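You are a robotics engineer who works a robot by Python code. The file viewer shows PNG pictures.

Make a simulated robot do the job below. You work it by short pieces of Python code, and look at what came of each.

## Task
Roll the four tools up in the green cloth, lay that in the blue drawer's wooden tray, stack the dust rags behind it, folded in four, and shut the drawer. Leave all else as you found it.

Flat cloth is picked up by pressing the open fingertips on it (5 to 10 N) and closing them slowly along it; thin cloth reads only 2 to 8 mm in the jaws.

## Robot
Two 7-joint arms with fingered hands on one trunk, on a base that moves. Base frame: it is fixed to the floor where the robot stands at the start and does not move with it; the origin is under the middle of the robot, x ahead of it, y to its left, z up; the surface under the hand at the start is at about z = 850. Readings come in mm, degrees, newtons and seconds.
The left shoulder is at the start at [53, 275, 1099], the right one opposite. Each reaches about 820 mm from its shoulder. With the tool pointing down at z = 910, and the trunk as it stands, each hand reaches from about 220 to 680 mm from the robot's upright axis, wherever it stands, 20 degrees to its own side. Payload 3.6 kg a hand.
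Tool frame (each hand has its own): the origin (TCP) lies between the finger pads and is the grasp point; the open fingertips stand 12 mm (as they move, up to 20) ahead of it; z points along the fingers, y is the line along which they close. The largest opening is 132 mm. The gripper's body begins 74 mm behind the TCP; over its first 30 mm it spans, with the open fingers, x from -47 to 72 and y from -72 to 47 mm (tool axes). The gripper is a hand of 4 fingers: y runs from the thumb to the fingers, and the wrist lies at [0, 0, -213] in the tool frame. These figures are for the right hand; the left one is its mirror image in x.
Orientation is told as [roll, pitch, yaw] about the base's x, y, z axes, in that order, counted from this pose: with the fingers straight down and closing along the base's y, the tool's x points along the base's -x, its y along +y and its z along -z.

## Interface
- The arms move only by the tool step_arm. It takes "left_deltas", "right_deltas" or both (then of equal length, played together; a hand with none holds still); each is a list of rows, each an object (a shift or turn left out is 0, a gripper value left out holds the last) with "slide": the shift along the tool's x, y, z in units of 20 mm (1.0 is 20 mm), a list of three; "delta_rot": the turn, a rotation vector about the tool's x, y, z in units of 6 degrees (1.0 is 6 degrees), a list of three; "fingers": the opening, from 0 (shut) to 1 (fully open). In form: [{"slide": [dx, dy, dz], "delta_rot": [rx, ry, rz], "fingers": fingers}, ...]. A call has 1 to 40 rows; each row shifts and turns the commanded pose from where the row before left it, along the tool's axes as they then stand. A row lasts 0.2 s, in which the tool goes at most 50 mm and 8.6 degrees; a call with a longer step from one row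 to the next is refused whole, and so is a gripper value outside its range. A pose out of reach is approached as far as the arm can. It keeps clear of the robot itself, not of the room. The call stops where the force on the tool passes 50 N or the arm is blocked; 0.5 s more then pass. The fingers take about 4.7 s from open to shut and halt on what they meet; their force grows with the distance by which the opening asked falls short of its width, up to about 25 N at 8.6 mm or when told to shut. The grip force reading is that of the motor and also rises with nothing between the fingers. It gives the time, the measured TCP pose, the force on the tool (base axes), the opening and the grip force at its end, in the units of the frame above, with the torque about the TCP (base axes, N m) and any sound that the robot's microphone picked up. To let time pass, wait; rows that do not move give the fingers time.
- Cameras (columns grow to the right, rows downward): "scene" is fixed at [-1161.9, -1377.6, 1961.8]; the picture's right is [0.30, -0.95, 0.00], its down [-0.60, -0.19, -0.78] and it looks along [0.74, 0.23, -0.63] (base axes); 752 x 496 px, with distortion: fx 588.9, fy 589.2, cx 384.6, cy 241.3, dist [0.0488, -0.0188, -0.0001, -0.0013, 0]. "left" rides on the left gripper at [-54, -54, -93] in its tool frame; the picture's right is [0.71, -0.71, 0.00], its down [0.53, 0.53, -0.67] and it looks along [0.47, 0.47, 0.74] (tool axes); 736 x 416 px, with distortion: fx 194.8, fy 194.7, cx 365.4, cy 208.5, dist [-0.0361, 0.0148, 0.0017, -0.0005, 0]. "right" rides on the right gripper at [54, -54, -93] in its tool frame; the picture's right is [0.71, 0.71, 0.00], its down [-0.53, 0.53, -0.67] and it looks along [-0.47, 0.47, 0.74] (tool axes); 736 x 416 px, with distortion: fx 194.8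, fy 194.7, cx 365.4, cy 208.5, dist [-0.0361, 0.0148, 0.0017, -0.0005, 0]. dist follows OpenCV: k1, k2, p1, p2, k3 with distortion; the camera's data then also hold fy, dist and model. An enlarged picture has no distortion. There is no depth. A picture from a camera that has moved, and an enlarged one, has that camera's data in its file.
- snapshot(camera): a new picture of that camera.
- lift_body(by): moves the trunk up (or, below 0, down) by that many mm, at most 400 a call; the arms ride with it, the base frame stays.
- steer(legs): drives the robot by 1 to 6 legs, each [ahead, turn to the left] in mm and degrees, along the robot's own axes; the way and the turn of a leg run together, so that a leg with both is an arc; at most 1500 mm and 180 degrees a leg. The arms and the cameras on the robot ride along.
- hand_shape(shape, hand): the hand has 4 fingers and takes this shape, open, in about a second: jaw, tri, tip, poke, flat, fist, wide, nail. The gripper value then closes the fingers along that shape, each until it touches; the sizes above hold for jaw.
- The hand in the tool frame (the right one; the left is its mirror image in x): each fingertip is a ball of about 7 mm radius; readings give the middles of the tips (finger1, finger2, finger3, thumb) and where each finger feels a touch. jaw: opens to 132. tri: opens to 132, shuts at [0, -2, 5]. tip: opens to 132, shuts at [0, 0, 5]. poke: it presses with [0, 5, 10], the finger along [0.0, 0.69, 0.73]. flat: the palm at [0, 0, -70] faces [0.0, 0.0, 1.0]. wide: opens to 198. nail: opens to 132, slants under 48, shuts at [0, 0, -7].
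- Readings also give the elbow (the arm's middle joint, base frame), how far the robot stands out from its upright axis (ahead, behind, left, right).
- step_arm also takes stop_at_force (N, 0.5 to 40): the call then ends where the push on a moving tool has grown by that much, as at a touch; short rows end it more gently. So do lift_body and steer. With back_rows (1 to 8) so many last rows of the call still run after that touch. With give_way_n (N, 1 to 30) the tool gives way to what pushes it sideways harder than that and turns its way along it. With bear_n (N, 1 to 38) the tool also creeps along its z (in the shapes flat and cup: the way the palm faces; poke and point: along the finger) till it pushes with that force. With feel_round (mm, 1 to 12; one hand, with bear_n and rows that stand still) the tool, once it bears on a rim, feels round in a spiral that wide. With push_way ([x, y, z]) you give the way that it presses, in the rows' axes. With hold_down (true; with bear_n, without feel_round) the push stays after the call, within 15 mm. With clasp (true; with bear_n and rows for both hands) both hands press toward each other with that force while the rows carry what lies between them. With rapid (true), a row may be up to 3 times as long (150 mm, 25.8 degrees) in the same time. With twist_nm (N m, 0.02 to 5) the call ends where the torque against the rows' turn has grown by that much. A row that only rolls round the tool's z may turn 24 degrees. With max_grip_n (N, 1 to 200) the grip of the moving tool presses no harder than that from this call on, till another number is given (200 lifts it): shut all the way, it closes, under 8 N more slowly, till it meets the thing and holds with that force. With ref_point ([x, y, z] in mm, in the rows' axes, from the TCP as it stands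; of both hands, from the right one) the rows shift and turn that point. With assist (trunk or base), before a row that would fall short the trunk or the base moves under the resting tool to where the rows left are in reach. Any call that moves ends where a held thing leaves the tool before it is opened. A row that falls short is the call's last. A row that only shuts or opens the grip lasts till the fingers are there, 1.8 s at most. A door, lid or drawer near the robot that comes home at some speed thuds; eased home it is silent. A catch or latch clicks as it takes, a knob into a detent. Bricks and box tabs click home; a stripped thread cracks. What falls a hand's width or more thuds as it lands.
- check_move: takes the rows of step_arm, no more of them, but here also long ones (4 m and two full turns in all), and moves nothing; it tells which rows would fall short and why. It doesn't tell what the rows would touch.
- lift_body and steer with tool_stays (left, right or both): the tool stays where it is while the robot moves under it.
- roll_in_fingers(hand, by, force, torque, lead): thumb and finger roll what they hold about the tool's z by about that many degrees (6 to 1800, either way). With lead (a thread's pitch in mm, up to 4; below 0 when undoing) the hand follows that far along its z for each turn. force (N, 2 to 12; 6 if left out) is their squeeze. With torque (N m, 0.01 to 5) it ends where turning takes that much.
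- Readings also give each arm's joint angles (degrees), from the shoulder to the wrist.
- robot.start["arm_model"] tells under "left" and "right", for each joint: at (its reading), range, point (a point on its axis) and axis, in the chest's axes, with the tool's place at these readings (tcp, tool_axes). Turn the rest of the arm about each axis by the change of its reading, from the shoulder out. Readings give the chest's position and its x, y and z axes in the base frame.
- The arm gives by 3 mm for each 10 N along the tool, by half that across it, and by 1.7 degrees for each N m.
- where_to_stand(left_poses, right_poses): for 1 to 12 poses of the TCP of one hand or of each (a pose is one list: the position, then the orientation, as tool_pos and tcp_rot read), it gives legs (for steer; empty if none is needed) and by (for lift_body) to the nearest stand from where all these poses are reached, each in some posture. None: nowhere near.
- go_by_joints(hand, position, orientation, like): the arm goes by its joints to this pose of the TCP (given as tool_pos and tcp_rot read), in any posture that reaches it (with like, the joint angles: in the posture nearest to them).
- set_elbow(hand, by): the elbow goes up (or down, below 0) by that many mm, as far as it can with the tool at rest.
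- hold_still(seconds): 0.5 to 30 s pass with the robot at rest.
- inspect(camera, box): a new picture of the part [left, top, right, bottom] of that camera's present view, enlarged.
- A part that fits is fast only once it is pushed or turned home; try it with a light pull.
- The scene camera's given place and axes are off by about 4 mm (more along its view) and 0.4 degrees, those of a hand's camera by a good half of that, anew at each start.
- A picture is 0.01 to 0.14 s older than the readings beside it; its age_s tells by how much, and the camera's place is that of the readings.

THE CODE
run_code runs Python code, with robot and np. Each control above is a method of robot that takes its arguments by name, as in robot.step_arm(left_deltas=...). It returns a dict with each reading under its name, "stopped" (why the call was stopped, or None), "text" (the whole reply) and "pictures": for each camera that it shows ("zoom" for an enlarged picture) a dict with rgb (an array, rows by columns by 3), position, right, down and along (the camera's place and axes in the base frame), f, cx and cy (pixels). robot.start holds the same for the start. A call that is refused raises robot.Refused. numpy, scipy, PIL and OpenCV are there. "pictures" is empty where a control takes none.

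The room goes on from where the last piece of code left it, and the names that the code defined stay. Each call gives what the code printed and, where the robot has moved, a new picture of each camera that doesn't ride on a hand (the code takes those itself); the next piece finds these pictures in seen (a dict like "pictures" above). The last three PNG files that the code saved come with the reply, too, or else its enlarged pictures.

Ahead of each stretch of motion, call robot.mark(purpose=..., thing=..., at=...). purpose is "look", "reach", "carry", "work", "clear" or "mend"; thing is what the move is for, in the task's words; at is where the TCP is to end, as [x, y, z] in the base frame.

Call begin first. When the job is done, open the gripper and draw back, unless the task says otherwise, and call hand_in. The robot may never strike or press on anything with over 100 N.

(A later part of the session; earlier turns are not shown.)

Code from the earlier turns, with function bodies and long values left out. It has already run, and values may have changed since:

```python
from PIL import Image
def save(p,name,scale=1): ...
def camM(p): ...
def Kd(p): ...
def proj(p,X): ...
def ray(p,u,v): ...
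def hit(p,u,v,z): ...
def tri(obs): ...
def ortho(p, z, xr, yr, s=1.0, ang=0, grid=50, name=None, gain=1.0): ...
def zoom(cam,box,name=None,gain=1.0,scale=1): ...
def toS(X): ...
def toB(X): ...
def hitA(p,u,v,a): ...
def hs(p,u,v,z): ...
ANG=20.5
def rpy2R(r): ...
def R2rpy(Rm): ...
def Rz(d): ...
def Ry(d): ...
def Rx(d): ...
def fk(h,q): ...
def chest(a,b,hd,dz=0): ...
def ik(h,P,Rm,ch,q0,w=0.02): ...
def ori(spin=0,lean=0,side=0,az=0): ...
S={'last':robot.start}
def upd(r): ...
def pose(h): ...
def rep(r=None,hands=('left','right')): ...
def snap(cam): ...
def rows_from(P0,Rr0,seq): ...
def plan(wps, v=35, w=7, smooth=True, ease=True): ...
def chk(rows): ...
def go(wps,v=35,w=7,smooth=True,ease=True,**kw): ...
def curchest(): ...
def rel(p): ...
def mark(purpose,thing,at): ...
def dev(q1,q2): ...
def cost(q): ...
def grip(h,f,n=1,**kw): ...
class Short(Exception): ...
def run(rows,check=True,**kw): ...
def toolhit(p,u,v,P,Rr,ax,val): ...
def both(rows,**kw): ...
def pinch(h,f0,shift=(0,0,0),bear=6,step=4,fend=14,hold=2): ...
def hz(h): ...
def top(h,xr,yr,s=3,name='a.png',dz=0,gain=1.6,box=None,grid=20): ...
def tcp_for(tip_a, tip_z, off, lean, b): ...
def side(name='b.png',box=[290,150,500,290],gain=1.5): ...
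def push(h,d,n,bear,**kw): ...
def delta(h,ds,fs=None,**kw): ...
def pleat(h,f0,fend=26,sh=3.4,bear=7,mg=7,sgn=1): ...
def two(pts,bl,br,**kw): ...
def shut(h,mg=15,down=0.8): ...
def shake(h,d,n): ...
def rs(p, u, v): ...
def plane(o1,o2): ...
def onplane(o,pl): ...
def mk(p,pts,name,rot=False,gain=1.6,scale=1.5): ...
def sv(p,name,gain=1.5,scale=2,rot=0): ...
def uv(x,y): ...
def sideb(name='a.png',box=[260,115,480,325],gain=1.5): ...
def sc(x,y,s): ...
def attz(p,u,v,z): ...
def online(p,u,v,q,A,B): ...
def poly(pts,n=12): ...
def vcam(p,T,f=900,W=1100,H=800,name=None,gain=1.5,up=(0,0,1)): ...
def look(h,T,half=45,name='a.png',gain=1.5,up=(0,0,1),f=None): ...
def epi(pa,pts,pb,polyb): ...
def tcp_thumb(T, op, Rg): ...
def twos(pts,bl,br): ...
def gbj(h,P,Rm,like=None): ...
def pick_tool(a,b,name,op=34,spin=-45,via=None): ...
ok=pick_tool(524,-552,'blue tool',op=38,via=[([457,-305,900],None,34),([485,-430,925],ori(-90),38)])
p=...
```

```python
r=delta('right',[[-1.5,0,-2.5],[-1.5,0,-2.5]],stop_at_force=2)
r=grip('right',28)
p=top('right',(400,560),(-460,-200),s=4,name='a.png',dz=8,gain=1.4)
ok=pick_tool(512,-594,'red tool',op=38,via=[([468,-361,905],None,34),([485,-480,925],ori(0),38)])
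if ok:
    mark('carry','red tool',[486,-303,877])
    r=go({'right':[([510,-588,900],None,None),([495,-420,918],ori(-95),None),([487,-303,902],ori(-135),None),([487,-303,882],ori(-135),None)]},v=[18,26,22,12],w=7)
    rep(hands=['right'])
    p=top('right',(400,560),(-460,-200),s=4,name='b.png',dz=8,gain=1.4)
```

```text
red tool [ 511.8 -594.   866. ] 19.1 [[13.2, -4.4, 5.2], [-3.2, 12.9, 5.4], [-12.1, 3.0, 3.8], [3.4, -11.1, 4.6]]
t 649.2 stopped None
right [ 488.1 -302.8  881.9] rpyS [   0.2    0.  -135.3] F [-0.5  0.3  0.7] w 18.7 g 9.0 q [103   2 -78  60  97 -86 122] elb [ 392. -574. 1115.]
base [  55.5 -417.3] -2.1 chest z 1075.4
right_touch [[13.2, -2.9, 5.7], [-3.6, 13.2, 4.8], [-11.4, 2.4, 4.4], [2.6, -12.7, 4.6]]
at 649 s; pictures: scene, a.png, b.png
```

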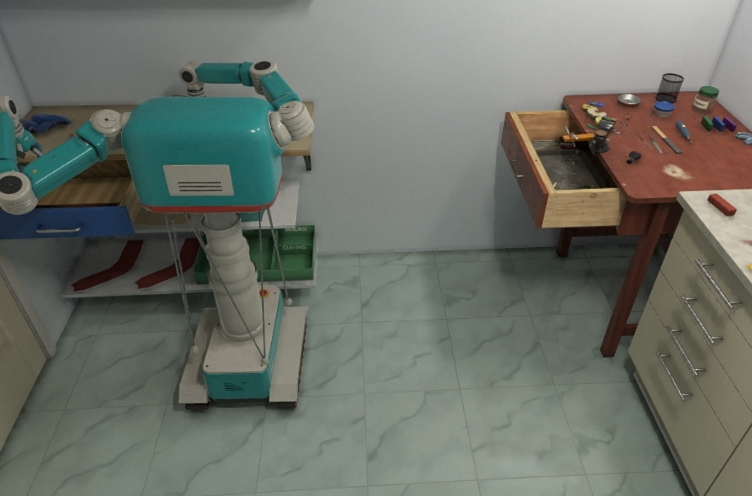

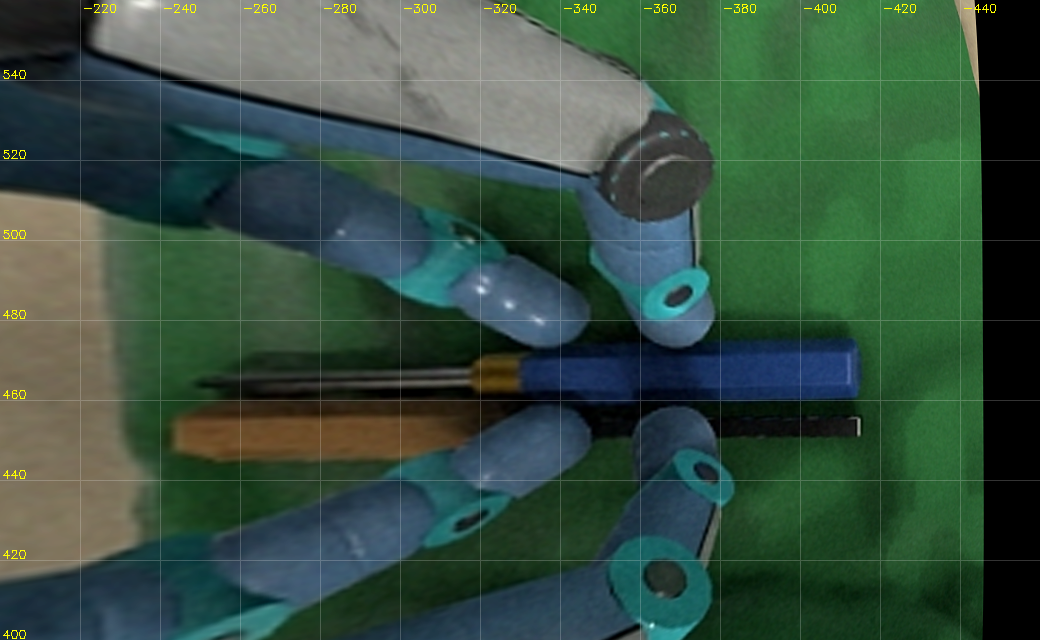

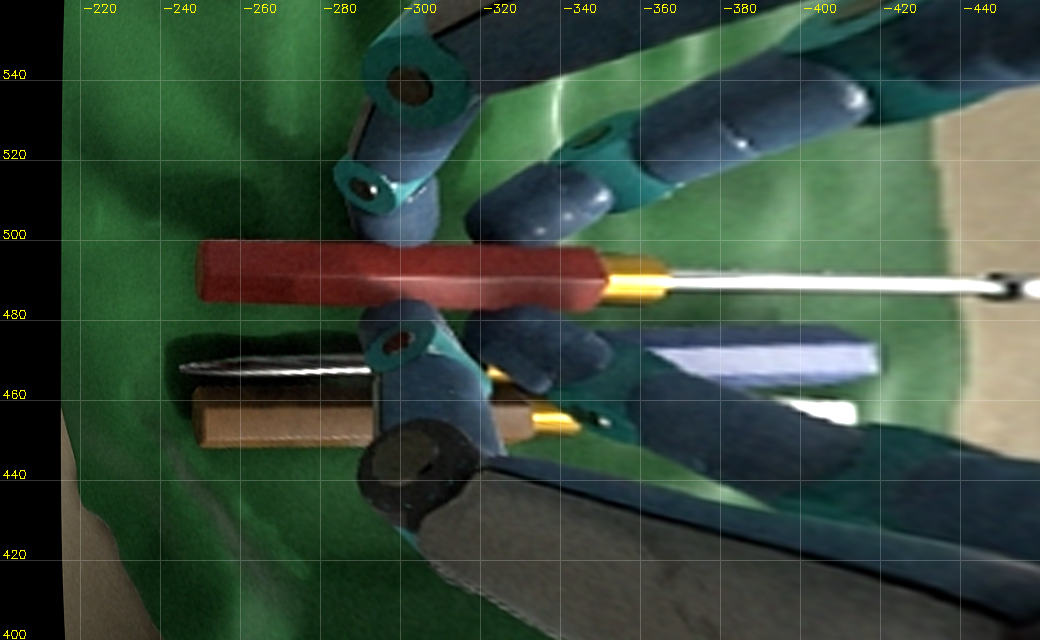

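```python
r=delta('right',[[-4,0,-1],[-3,0,-2.5],[0,0,-2.5]],stop_at_force=2)
r=grip('right',28)
ok=pick_tool(517,-646,'brush',op=42,via=[([481,-305,905],None,36),([500,-480,930],ori(-85),42)])
if ok:
    mark('carry','brush',[494,-359,877])
    r=go({'right':[([515,-640,900],None,None),([502,-470,918],ori(5),None),([497,-359,902],ori(45),None),([497,-359,882],ori(45),None)]},v=[18,28,22,12],w=7)
    rep(hands=['right'])
p=top('right',(400,560),(-460,-200),s=4,name='b.png',dz=8,gain=1.4)
```

```text
brush [ 518.  -645.2  866.1] 21.6 [[13.6, -2.8, 4.7], [-2.5, 13.1, 6.1], [-12.8, 3.4, 3.7], [2.5, -11.7, 3.8]]
t 662.5 stopped None
right [ 495.9 -358.9  880.8] rpyS [-0.2  0.1 45.1] F [-0.3  0.5  0.7] w 22.0 g 8.9 q [ 97  12 -74  74  91 -89 -56] elb [ 411. -635. 1100.]
base [  55.5 -417.3] -2.1 chest z 1074.2
right_touch [[13.7, -2.6, 4.5], [-3.2, 12.4, 5.1], [-13.1, 2.1, 4.1], [2.1, -11.4, 4.8]]
at 663 s; pictures: scene, b.png
```

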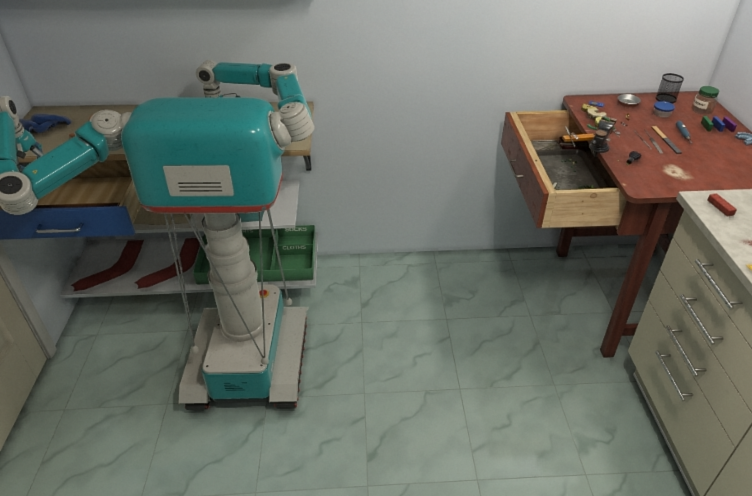

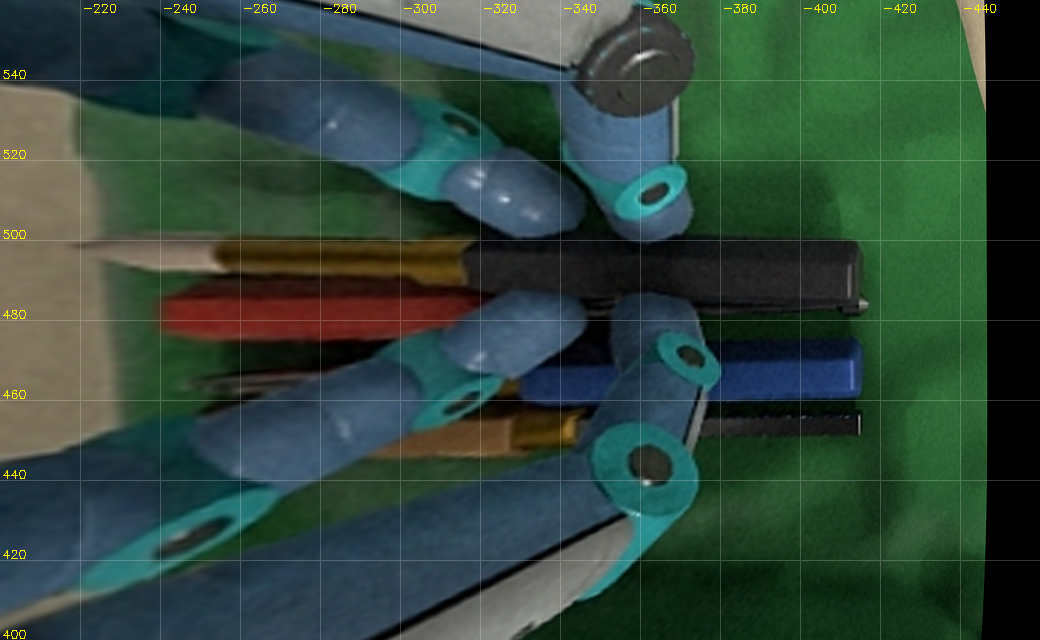

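```python
r=delta('right',[[2.5,0,-1],[0,0,-3]],stop_at_force=2)
r=grip('right',30)
mark('work','four tools',[474.5,-330,869])
r=go({'right':[([494,-355,892],None,70),([475,-330,892],ori(49),104)]},v=[6,3.5],ease=False)
r=grip('right',104)
p=top('right',(400,560),(-460,-200),s=4,name='a.png',dz=8,gain=1.4);rep(hands=['right'])
```

```text
t 667.8 stopped None
right [ 474.6 -330.2  892.1] rpyS [ 0.   0.  49.2] F [-0.6  0.5  0.9] w 101.9 g 0.0 q [ 99   8 -73  72  92 -90 -57] elb [ 404. -611. 1105.]
base [  55.5 -417.3] -2.1 chest z 1074.2
at 668 s; pictures: scene, a.png
```

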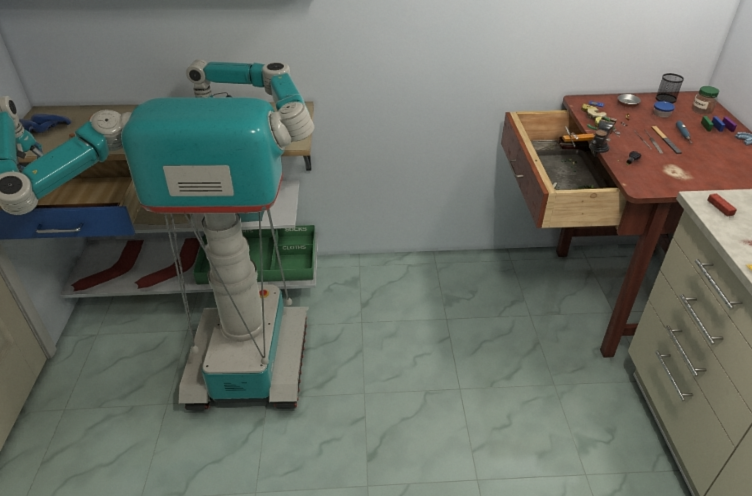

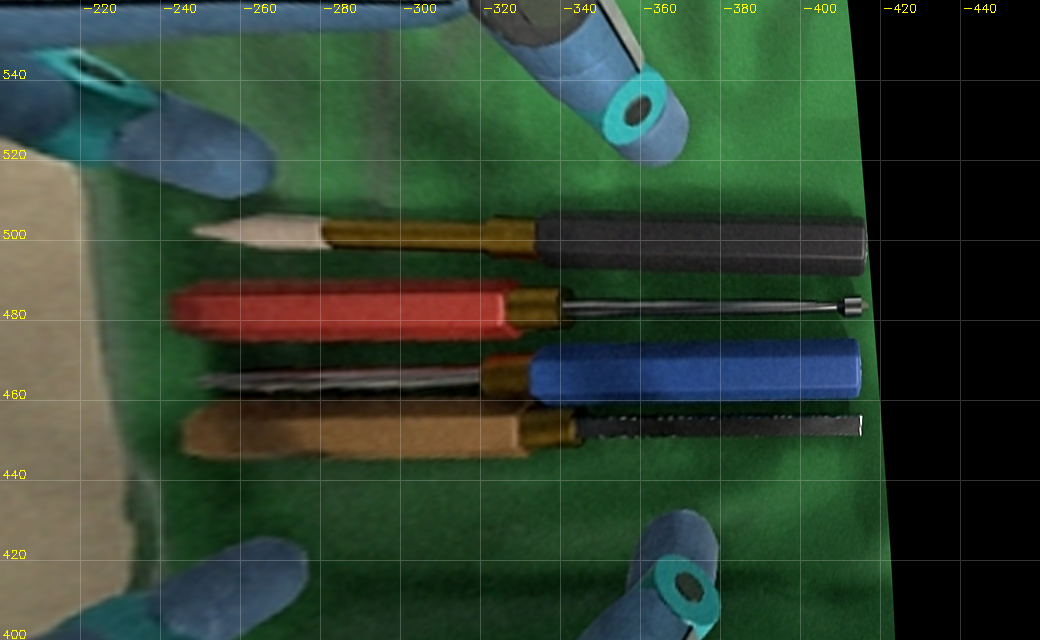

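```python
r=go({'right':[([476.5,-330,869.5],None,None)]},v=9)
r=upd(robot.step_arm(right_deltas=[{'fingers':float(o/132)} for o in (97,92,87,82,78,74,74)],max_grip_n=3))
rep(hands=['right']);print(np.round(r['right_fingertips'],1))
p=top('right',(400,560),(-460,-200),s=4,name='a.png',dz=8,gain=1.4)
```

```text
t 671.8 stopped None
right [ 476.9 -329.7  869.8] rpyS [ 0.   0.  49.2] F [-0.4  0.4  1. ] w 74.2 g 0.0 q [ 97   7 -74  71  90 -88 -58] elb [ 405. -611. 1092.]
base [  55.5 -417.3] -2.1 chest z 1074.2
[[ 43.5   0.3   5.8]
 [  0.3  44.3   5.3]
 [-44.5   0.8   5.2]
 [ -0.3 -43.8   5.1]]
at 673 s; pictures: scene, a.png
```

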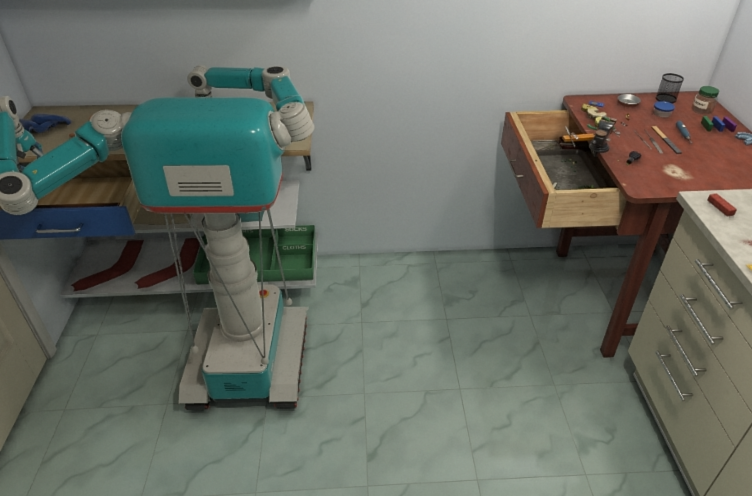

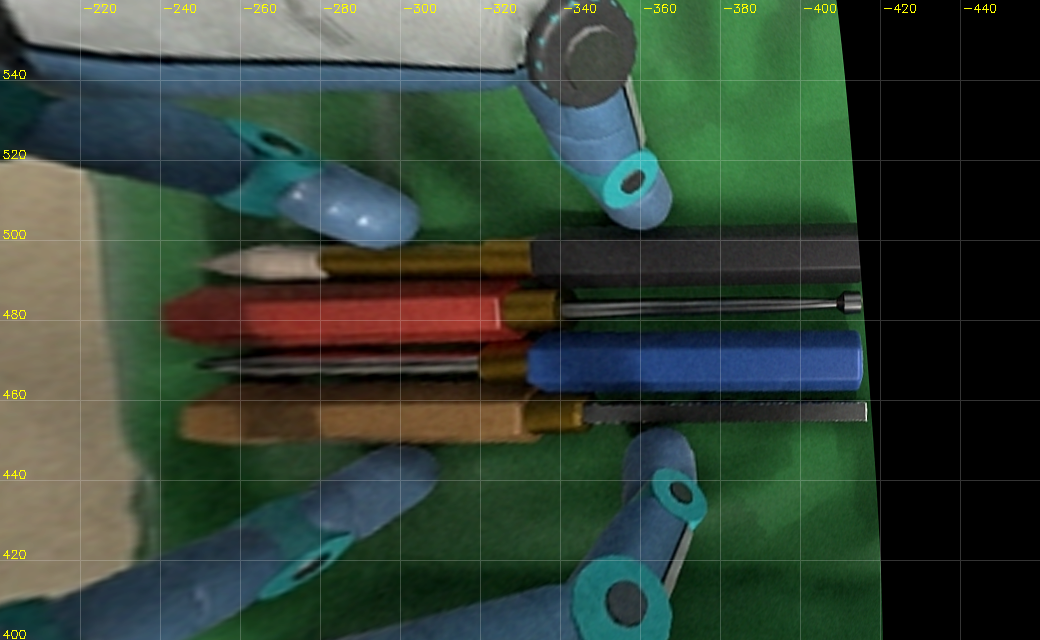

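```python
mark('reach','green cloth',[388,-428,865])
r=delta('right',[[0,0,3],[0,0,10]],[80,86])
r=go({'right':[([460,-360,930],ori(35),None)]},v=22)
r=upd(robot.hand_shape(shape='tip',hand='right'))
wp={'left':[([300,120,985],ori(225,0,0),46),([420,-80,985],ori(190,0,-8),46),([405,-245,935],ori(180,0,-8),46)],
    'right':[([430,-395,935],ori(20),70),([405,-420,935],ori(5),48),([390,-432,930],ori(0),48)]}
rows=plan(wp,v=30,w=7);t=robot.check_move(**rows)['text'];print(t[:300])
r=run(rows);rep()
pl=top('left',(350,530),(-400,-180),s=4,name='a.png',dz=0,gain=1.7)
pr=top('right',(350,530),(-500,-280),s=4,name='b.png',dz=0,gain=1.5)
vcam(pl,[400,-260,860],f=900,name='c.png',gain=2);
```

```text
every row is in reach
left fingertips at the last pose, as now bent (base frame): [[377.0, -120.0, 942.0], [476.0, -116.0, 934.0], [555.0, -53.0, 944.0], [456.0, -63.0, 925.0]]
right fingertips at the last pose, as now bent (base frame): [[433.0, -300.0, 934.0], [492.0, -201.0, 925.0], [605.0, -236.
t 680.6 stopped None
left [ 406.  -245.3  934.7] rpyS [   7.9   -0.  -179.7] F [ 1.9 -0.7  0. ] w 43.9 g 0.0 q [-62 147  78 123 114 -64 -18] elb [ 298.   40. 1230.]
right [ 390.7 -432.6  930.1] rpyS [0.1 0.2 0.2] F [-0.6  0.6  1.2] w 47.5 g 0.0 q [ 98  29 -70 110  98 -91  10] elb [ 412. -722. 1135.]
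base [  55.5 -417.3] -2.1 chest z 1072.6
at 681 s; pictures: scene, a.png, b.png, c.png
```

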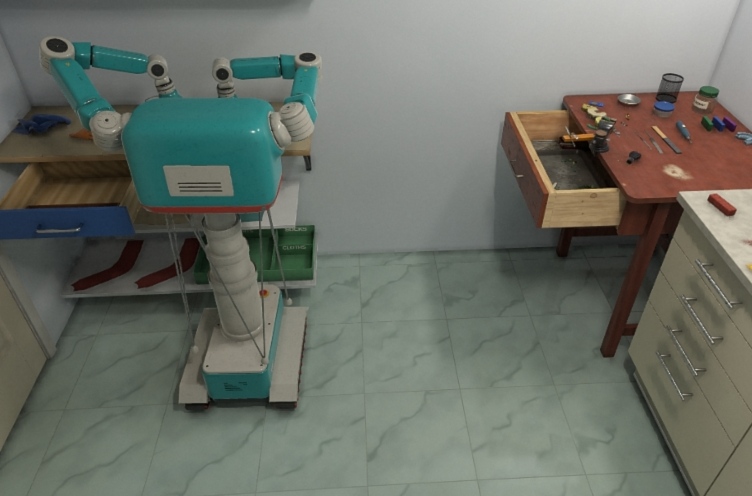

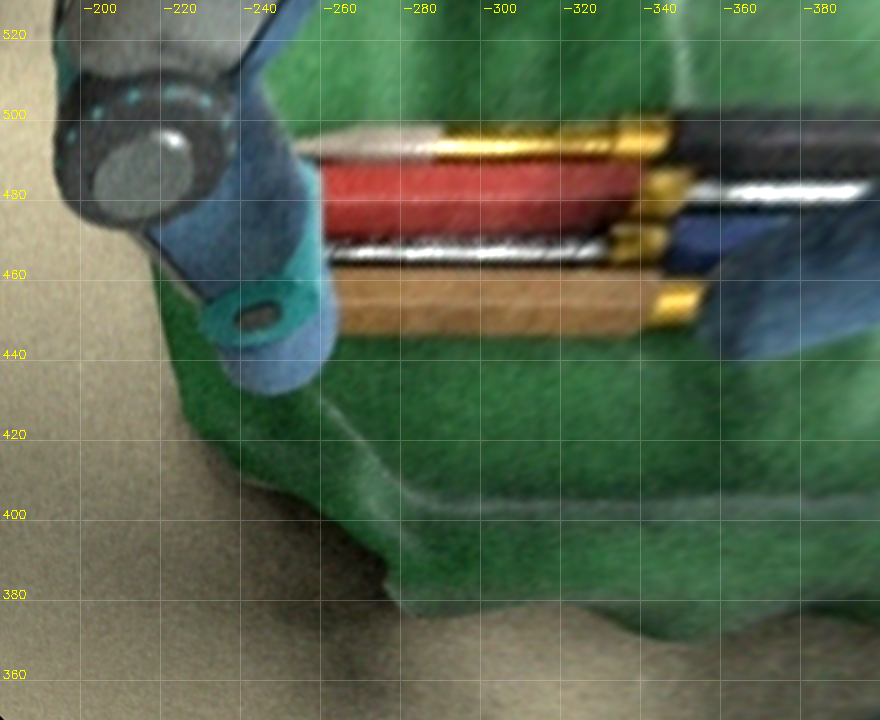

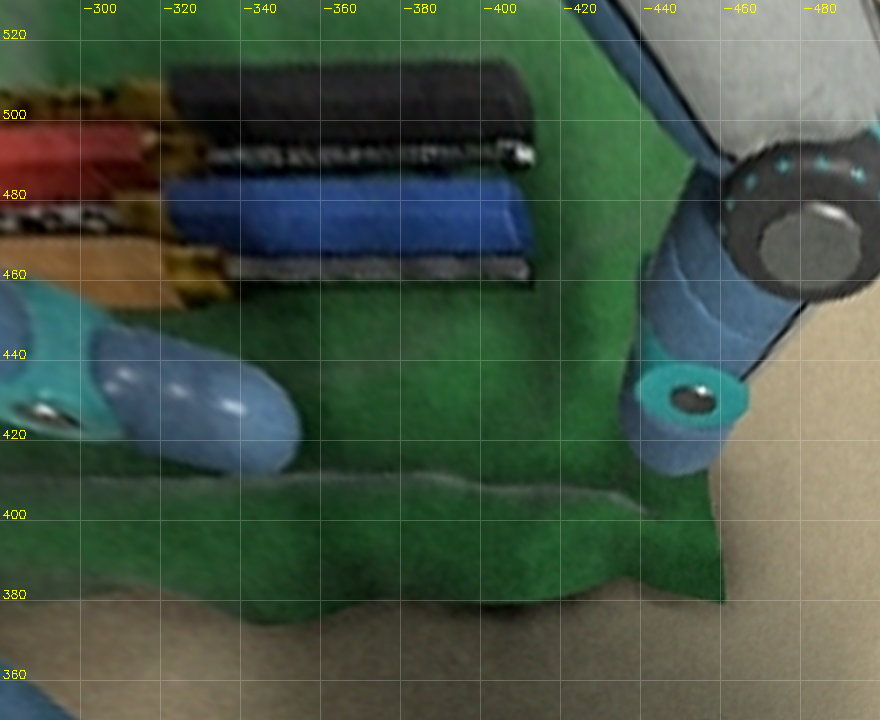

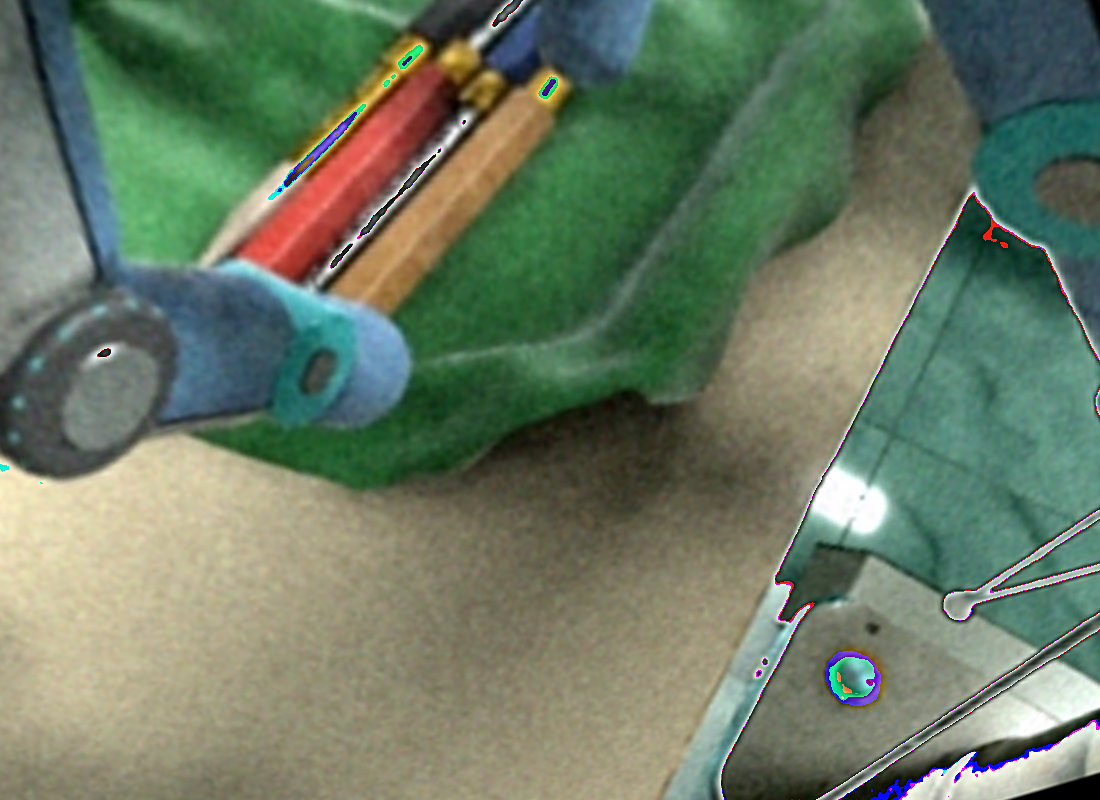

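```python
ch=curchest();q0=np.array(S['last']['left_joint angles'])
def jpath(h,qa,qb,n=10):
    for s in np.linspace(0,1,n+1):
        q=qa+(qb-qa)*s;p,Rq,pts=fk(h,q);print(round(s,1),toS(ch[0]@p+ch[1]).round(),'wr',toS(ch[0]@pts[5]+ch[1]).round(),'el',toS(ch[0]@pts[3]+ch[1]).round())
qb,e,el=ik('left',toB(np.array([405,-245,1000.])),ori(180,0,-8),ch,np.array([75,58,-45,120,100,-90,-16.]));print(qb.round(),e,el)
jpath('left',q0,qb)
```

```text
[ 81.  63. -45. 128. 109. -98.  -3.] 0.0028875400204590395 [ 363.3   56.7 1120.9]
0.0 [ 405. -246.  937.] wr [ 405. -216. 1147.] el [ 298.   40. 1230.]
0.1 [ 431. -176.  971.] wr [ 404. -167. 1182.] el [ 250.   67. 1255.]
0.2 [ 438. -117. 1002.] wr [ 395. -117. 1210.] el [ 203.   95. 1257.]
0.3 [ 435.  -73. 1020.] wr [ 382.  -70. 1226.] el [ 166.  123. 1239.]
0.4 [ 429.  -49. 1023.] wr [ 372.  -34. 1228.] el [ 147.  146. 1205.]
0.5 [ 427.  -48. 1015.] wr [ 372.  -14. 1218.] el [ 148.  162. 1164.]
0.6 [ 428.  -69. 1005.] wr [ 382.  -14. 1205.] el [ 172.  168. 1124.]
0.7 [ 431. -108.  997.] wr [ 398.  -38. 1195.] el [ 213.  161. 1095.]
0.8 [ 429. -156.  995.] wr [ 413.  -83. 1194.] el [ 265.  139. 1083.]
0.9 [ 420. -204.  997.] wr [ 417. -145. 1201.] el [ 318.  104. 1092.]
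1.0 [ 405. -245. 1000.] wr [ 405. -215. 1211.] el [ 363.   57. 1121.]
at 681 s; pictures: none, as the robot has not moved
```

```python
mark('mend','left arm posture',[400,-240,950])
try:
    r=gbj('left',[400,-240,950],ori(180,0,-8),like=[75,62,-45,128,105,-92,-8]);rep(hands=['left'])
except robot.Refused as e: print('refused',e)
v5=look('left',[400,-260,865],half=70,name='a.png',gain=2.0)
v6=look('right',[400,-260,865],half=45,name='b.png',gain=1.8)
```

```text
t 685.6 stopped None
left [ 400.1 -239.6  950. ] rpyS [   8.2   -0.1 -180. ] F [ 2.  -0.2  0.3] w 43.9 g 0.1 q [ 76  65 -49 132 102 -93  -3] elb [ 354.   70. 1101.]
base [  55.5 -417.3] -2.1 chest z 1072.9
at 686 s; pictures: scene, a.png, b.png
```

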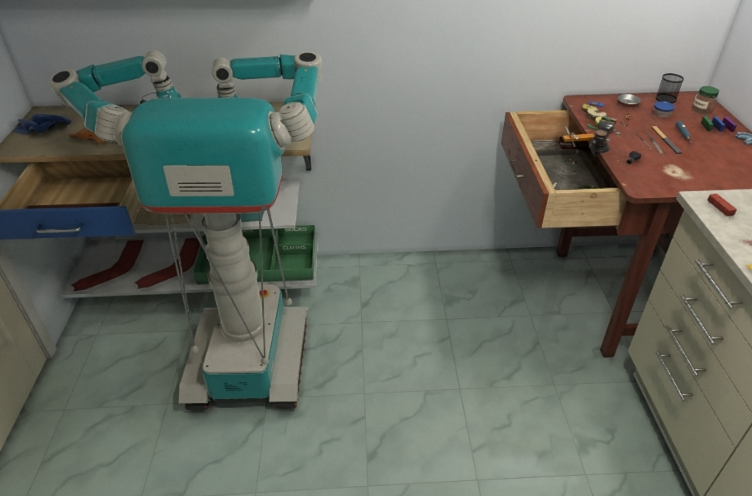

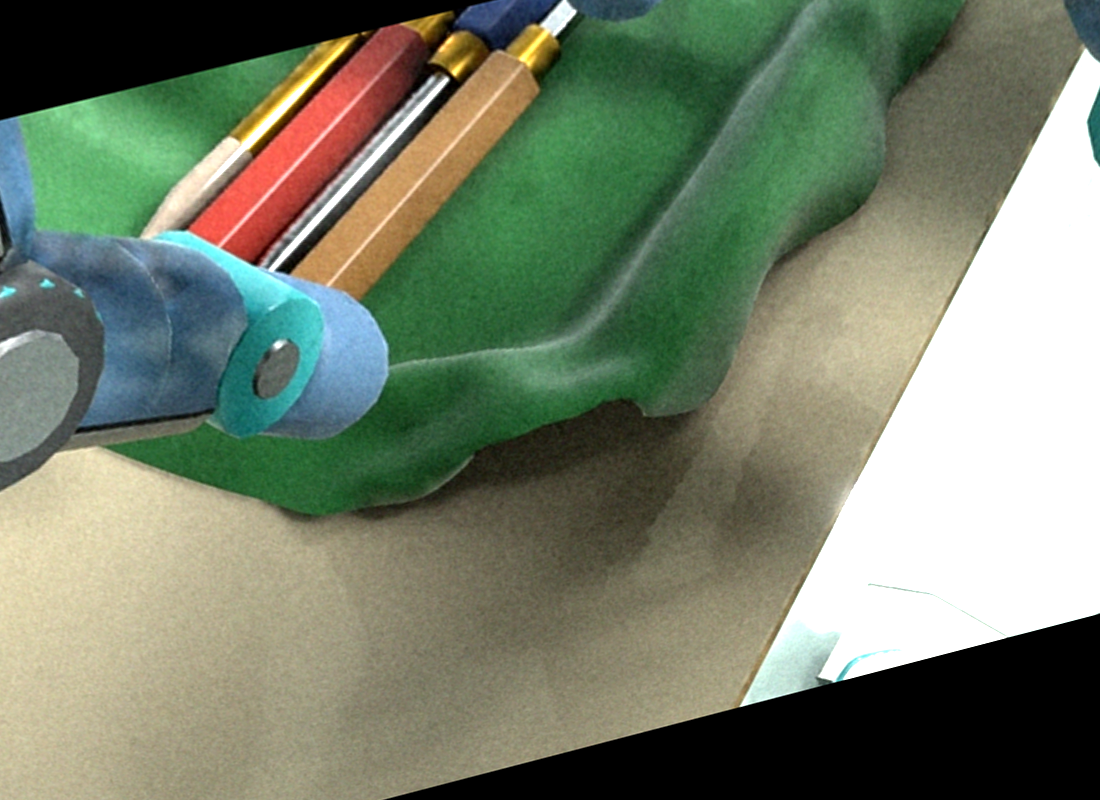

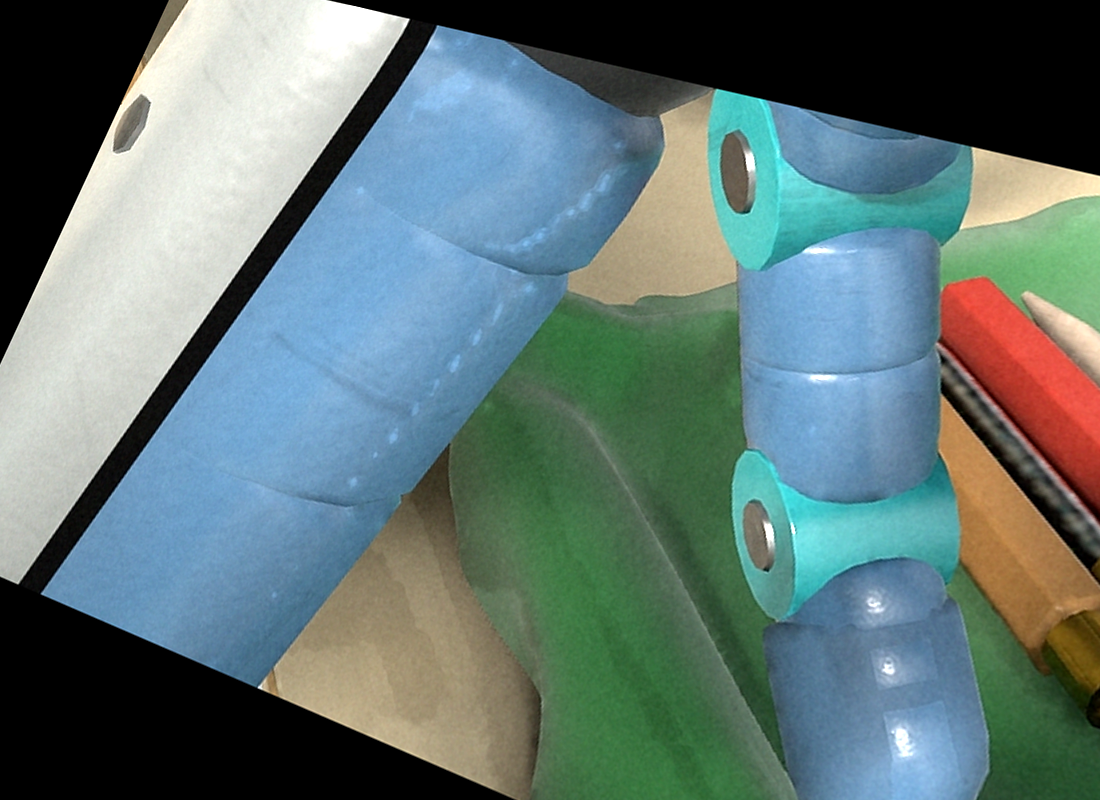

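```python
for nm,a,b in [('ridge junction',(580,335),(585,420)),('notch',(470,457),(636,299)),('front',(715,390),(452,470)),('tip',(620,400),(568,293)),('edge dip',(775,262),(541,700))]:
    X,e=tri([(v5,*a),(v6,*b)]);print(nm,toS(X).round(),np.round(e,1))
for q in [(315,515),(430,495),(470,457),(620,400),(700,405)]: print(q,[hs(v5,*q,z).round() for z in (850,865,880)])
```

```text
ridge junction [ 402. -273.  869.] [0.4 0.4]
notch [ 412. -243.  869.] [7.8 7.8]
front [ 378. -277.  866.] [2. 2.]
tip [ 394. -259.  882.] [9. 9.]
edge dip [ 382. -317.  855.] [0.8 0.8]
(315, 515) [array([ 428., -224.,  850.]), array([ 422., -220.,  865.]), array([ 415., -216.,  880.])]
(430, 495) [array([ 413., -239.,  850.]), array([ 407., -233.,  865.]), array([ 402., -228.,  880.])]
(470, 457) [array([ 411., -249.,  850.]), array([ 406., -243.,  865.]), array([ 400., -237.,  880.])]
(620, 400) [array([ 393., -275.,  850.]), array([ 389., -267.,  865.]), array([ 386., -258.,  880.])]
(700, 405) [array([ 380., -282.,  850.]), array([ 377., -273.,  865.]), array([ 374., -264.,  880.])]
at 686 s; pictures: none, as the robot has not moved
```

```python
mark('reach','green cloth',[388,-427,866])
r=go({'right':[([388,-427,872],ori(0),46)],'left':[([396,-245,925],ori(180,0,-8),46)]},v=18)
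r=delta('right',[[0,0,-3]]*4,stop_at_force=3)
r=pleat('right',46,sh=2.6)
p=zoom('right',[290,130,450,250]);Image.fromarray(np.clip(p['rgb'][::-1,::-1]*1.6,0,255).astype(np.uint8)).save('a.png')
r=shut('right')
rep()
p=zoom('right',[290,130,450,250]);Image.fromarray(np.clip(p['rgb'][::-1,::-1]*1.6,0,255).astype(np.uint8)).save('b.png')
```

```text
right shut gap 14.1 w 13.3 g 15.0 None
t 692.8 stopped None
left [ 395.9 -245.3  925.2] rpyS [   7.8   -0.1 -179.9] F [ 2.  -0.2  0.2] w 43.9 g 0.0 q [ 74  63 -52 134  98 -92  -2] elb [ 358.   66. 1087.]
right [ 388.2 -414.9  862.3] rpyS [-0.1 -0.1 -0.3] F [-0.3 -1.8  7.8] w 13.3 g 15.0 q [ 93  23 -76 108  90 -87  12] elb [ 415. -702. 1095.]
base [  55.5 -417.3] -2.1 chest z 1073.0
at 693 s; pictures: scene, a.png, b.png
```

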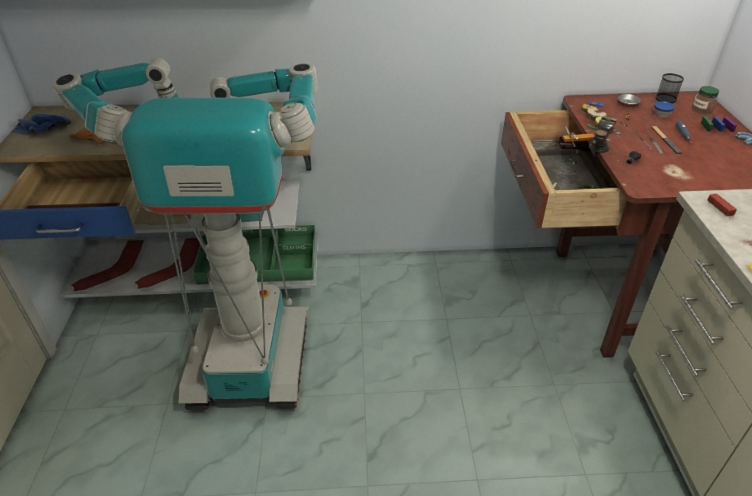

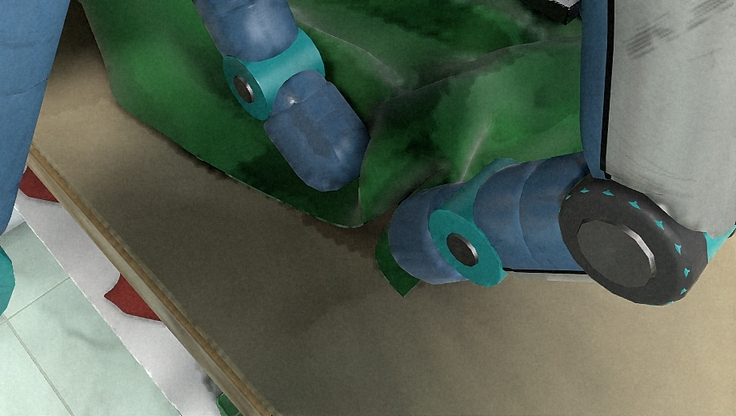

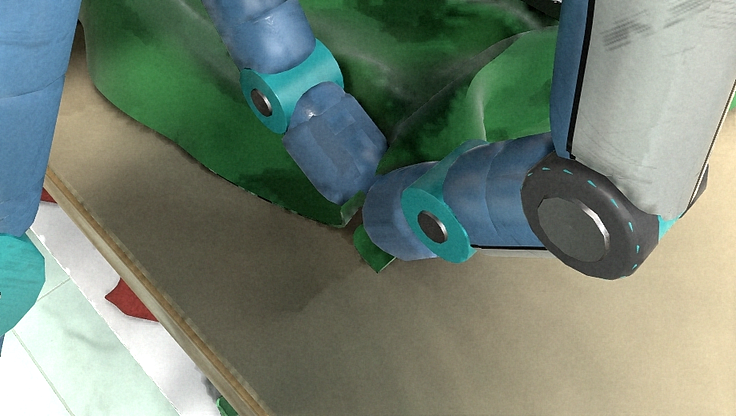

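```python
print(np.round(S['last']['right_fingertips'],1),S['last'].get('right_touch'))
mark('reach','green cloth',[394,-258,862])
r=go({'right':[([389,-420,880],ori(0,8,12),None),([390,-424,884],ori(0,10,15),None)],'left':[([394,-254,895],ori(180,0,-3),46),([394,-257,872],ori(180),46)]},v=12,w=4)
v5=look('left',[400,-260,865],half=70,name='a.png',gain=2.0)
pr=top('right',(350,530),(-500,-280),s=4,name='b.png',dz=8,gain=1.5)
rep()
```

```text
[[ 83.6  -0.6   0.3]
 [ -0.1   5.7   0.3]
 [-78.8  -0.1   1.6]
 [  0.7  -8.4   1.4]] None
t 694.9 stopped None
left [ 394.6 -257.4  871.6] rpyS [  0.1  -0.2 180. ] F [ 1.9 -0.3  0.1] w 43.9 g 0.1 q [ 74  54 -61 132  88 -95   4] elb [ 383.   31. 1061.]
right [ 390.2 -422.9  881.2] rpyS [15.5 -9.3 -2.9] F [-0.9  0.9  1.4] w 12.2 g 14.9 q [ 89  34 -73 125  75 -78  20] elb [ 408. -762. 1091.]
base [  55.5 -417.3] -2.1 chest z 1072.9
at 695 s; pictures: scene, a.png, b.png
```

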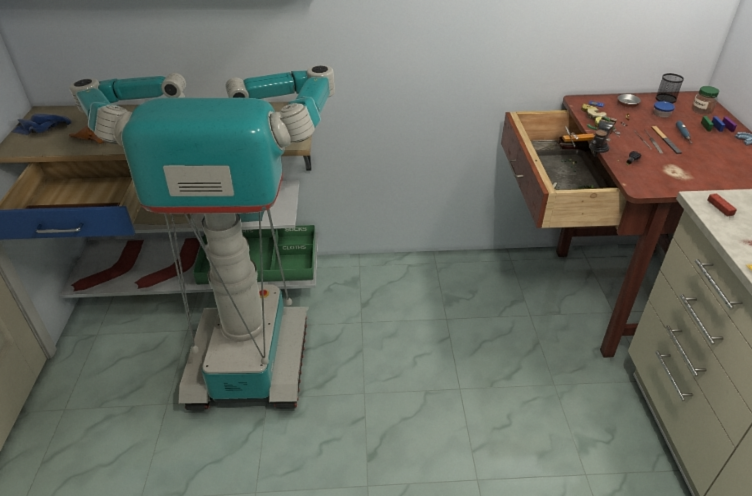

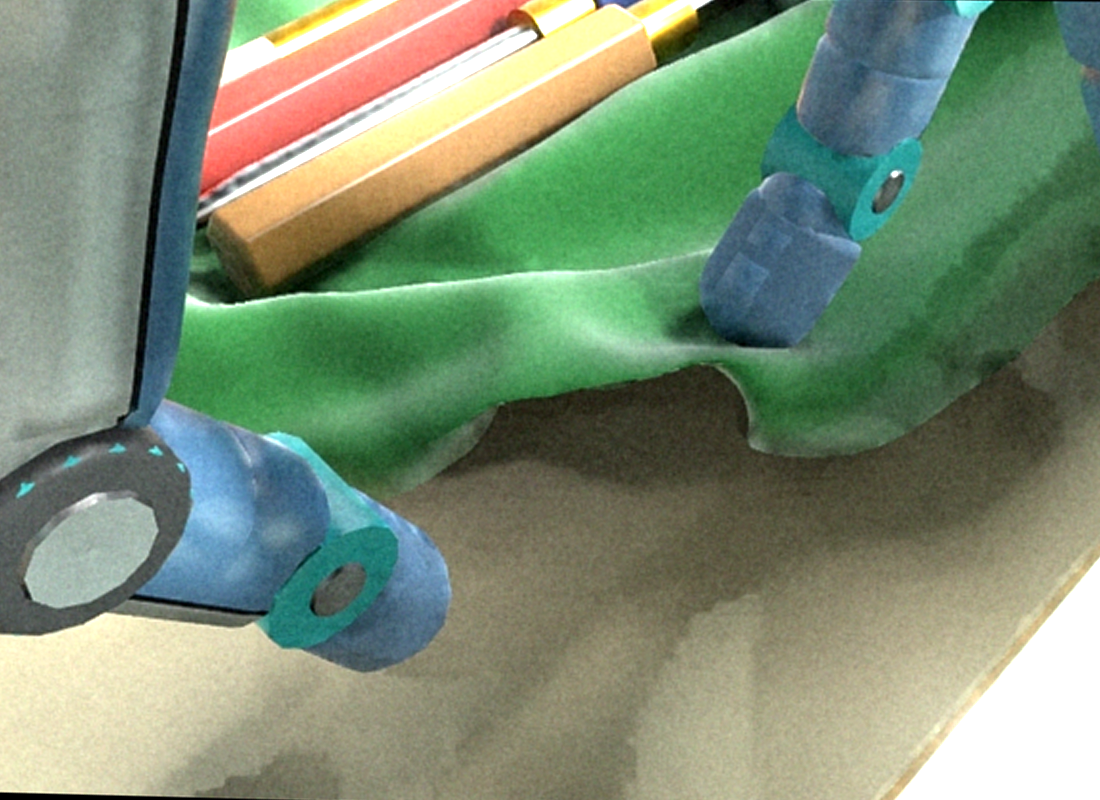

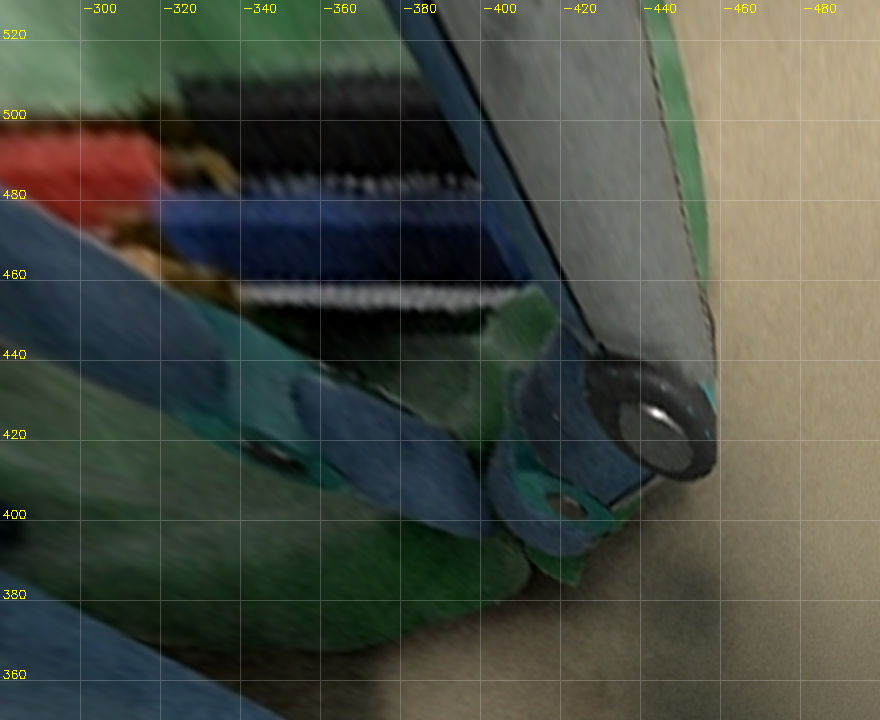

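```python
r=go({'left':[([402,-256,868],ori(180,10),46)]},v=8,w=4)
r=delta('left',[[0,0,-3]]*3,stop_at_force=3)
r=pleat('left',46,sh=2.2,bear=5)
v5=look('left',[402,-265,862],half=70,name='a.png',gain=2.0)
r=shut('left')
v5=look('left',[402,-265,862],half=70,name='b.png',gain=2.0)
rep();print(np.round(r['left_fingertips'],1))
```

```text
left shut gap 11.4 w 12.2 g 15.2 None
t 700.6 stopped None
left [ 402.  -266.6  858.3] rpyS [ -0.3  10.  179.7] F [ 2.1 -0.9  0.6] w 12.2 g 15.2 q [ 73  52 -65 137  75 -96  10] elb [ 389.   20. 1053.]
right [ 390.1 -422.8  881.1] rpyS [15.5 -9.3 -2.8] F [-0.9  0.9  1.4] w 12.2 g 14.7 q [ 89  34 -73 125  75 -78  20] elb [ 408. -762. 1091.]
base [  55.5 -417.3] -2.1 chest z 1072.8
[[-77.7   0.4   3.2]
 [ -0.4   4.8  -0.1]
 [ 76.    0.2   3.8]
 [  0.1  -6.6   2.1]]
at 701 s; pictures: scene, a.png, b.png
```

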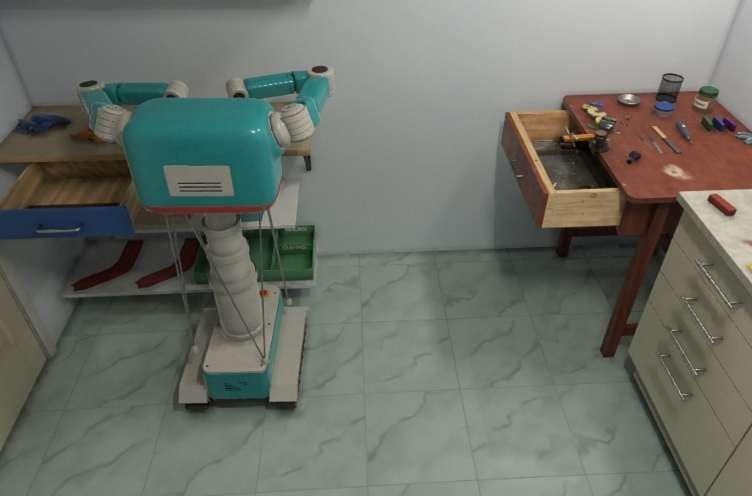

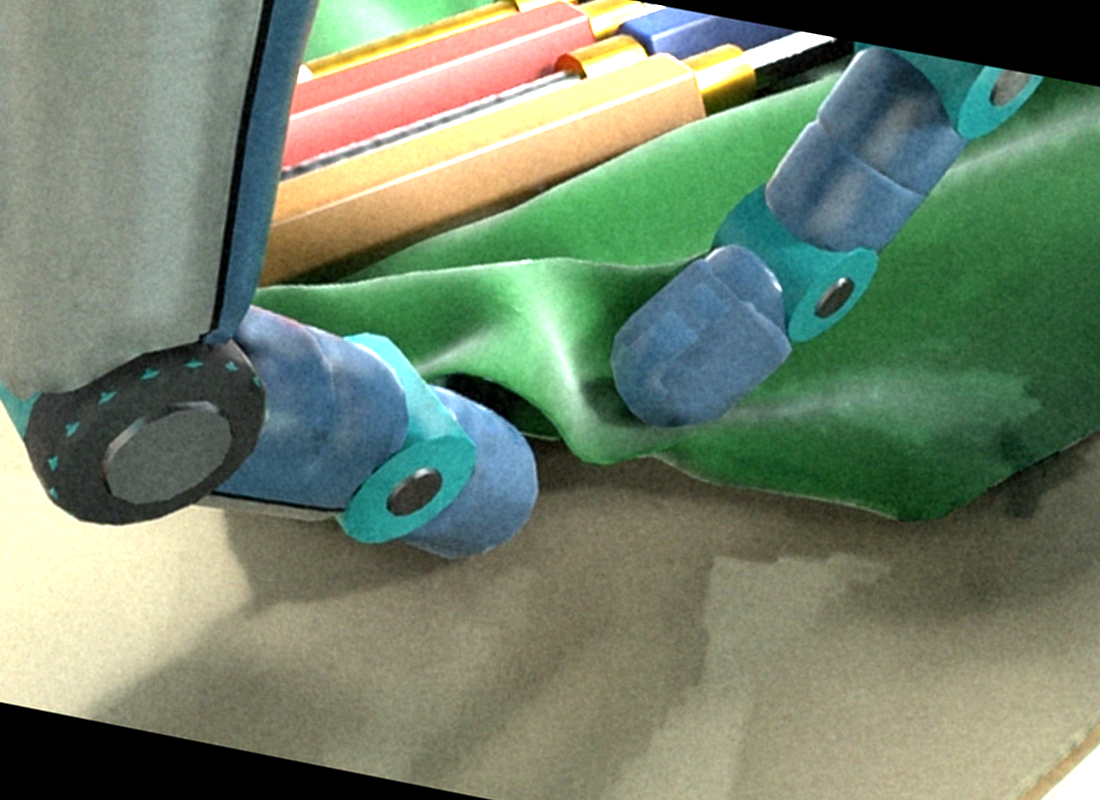

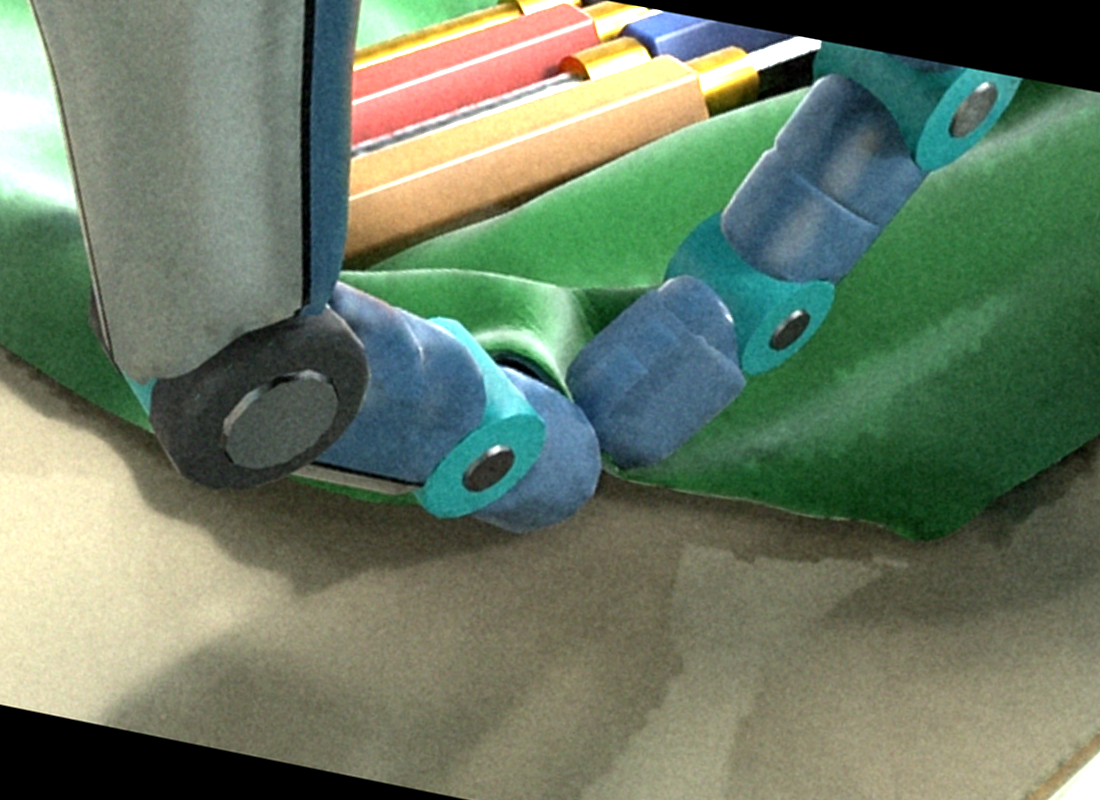

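```python
mark('work','green cloth',[492,-260,880])
L=[([408,-263,888],ori(180,8,-10)),([438,-260,912],ori(180,0,-15)),([470,-260,908],ori(180,-5,-15)),([493,-260,882],ori(180,-5,-15))]
R_=[([396,-424,898],ori(0,8,15)),([435,-424,924],ori(0,0,15)),([475,-424,918],ori(0,-5,15)),([503,-424,886],ori(0,-5,15))]
r=go({'left':[(p,o,None) for p,o in L],'right':[(p,o,None) for p,o in R_]},v=11,w=4)
rep()
pl=snap('left');pr=snap('right')
ortho(pl,864,(400,580),(-480,-180),3.6,ang=ANG,name='a.png',gain=1.7,grid=20)
ortho(pr,868,(400,580),(-480,-180),3.6,ang=ANG,name='b.png',gain=1.5,grid=20)
v5=look('left',[475,-260,865],half=80,name='c.png',gain=1.9)
```

```text
t 704.6 stopped None
left [ 493.4 -260.   882. ] rpyS [ 15.3  -4.7 179. ] F [ 2.1 -0.8  0.2] w 6.5 g 6.9 q [ 69  56 -54 109  96 -86 -23] elb [ 371.   47. 1049.]
right [ 502.6 -423.6  886.3] rpyS [15.   4.8  1.2] F [-1.2  0.9  0.9] w 12.2 g 14.5 q [ 87  30 -68  89  96 -81 -17] elb [ 411. -746. 1076.]
base [  55.5 -417.3] -2.1 chest z 1072.8
at 705 s; pictures: scene, a.png, b.png, c.png
```

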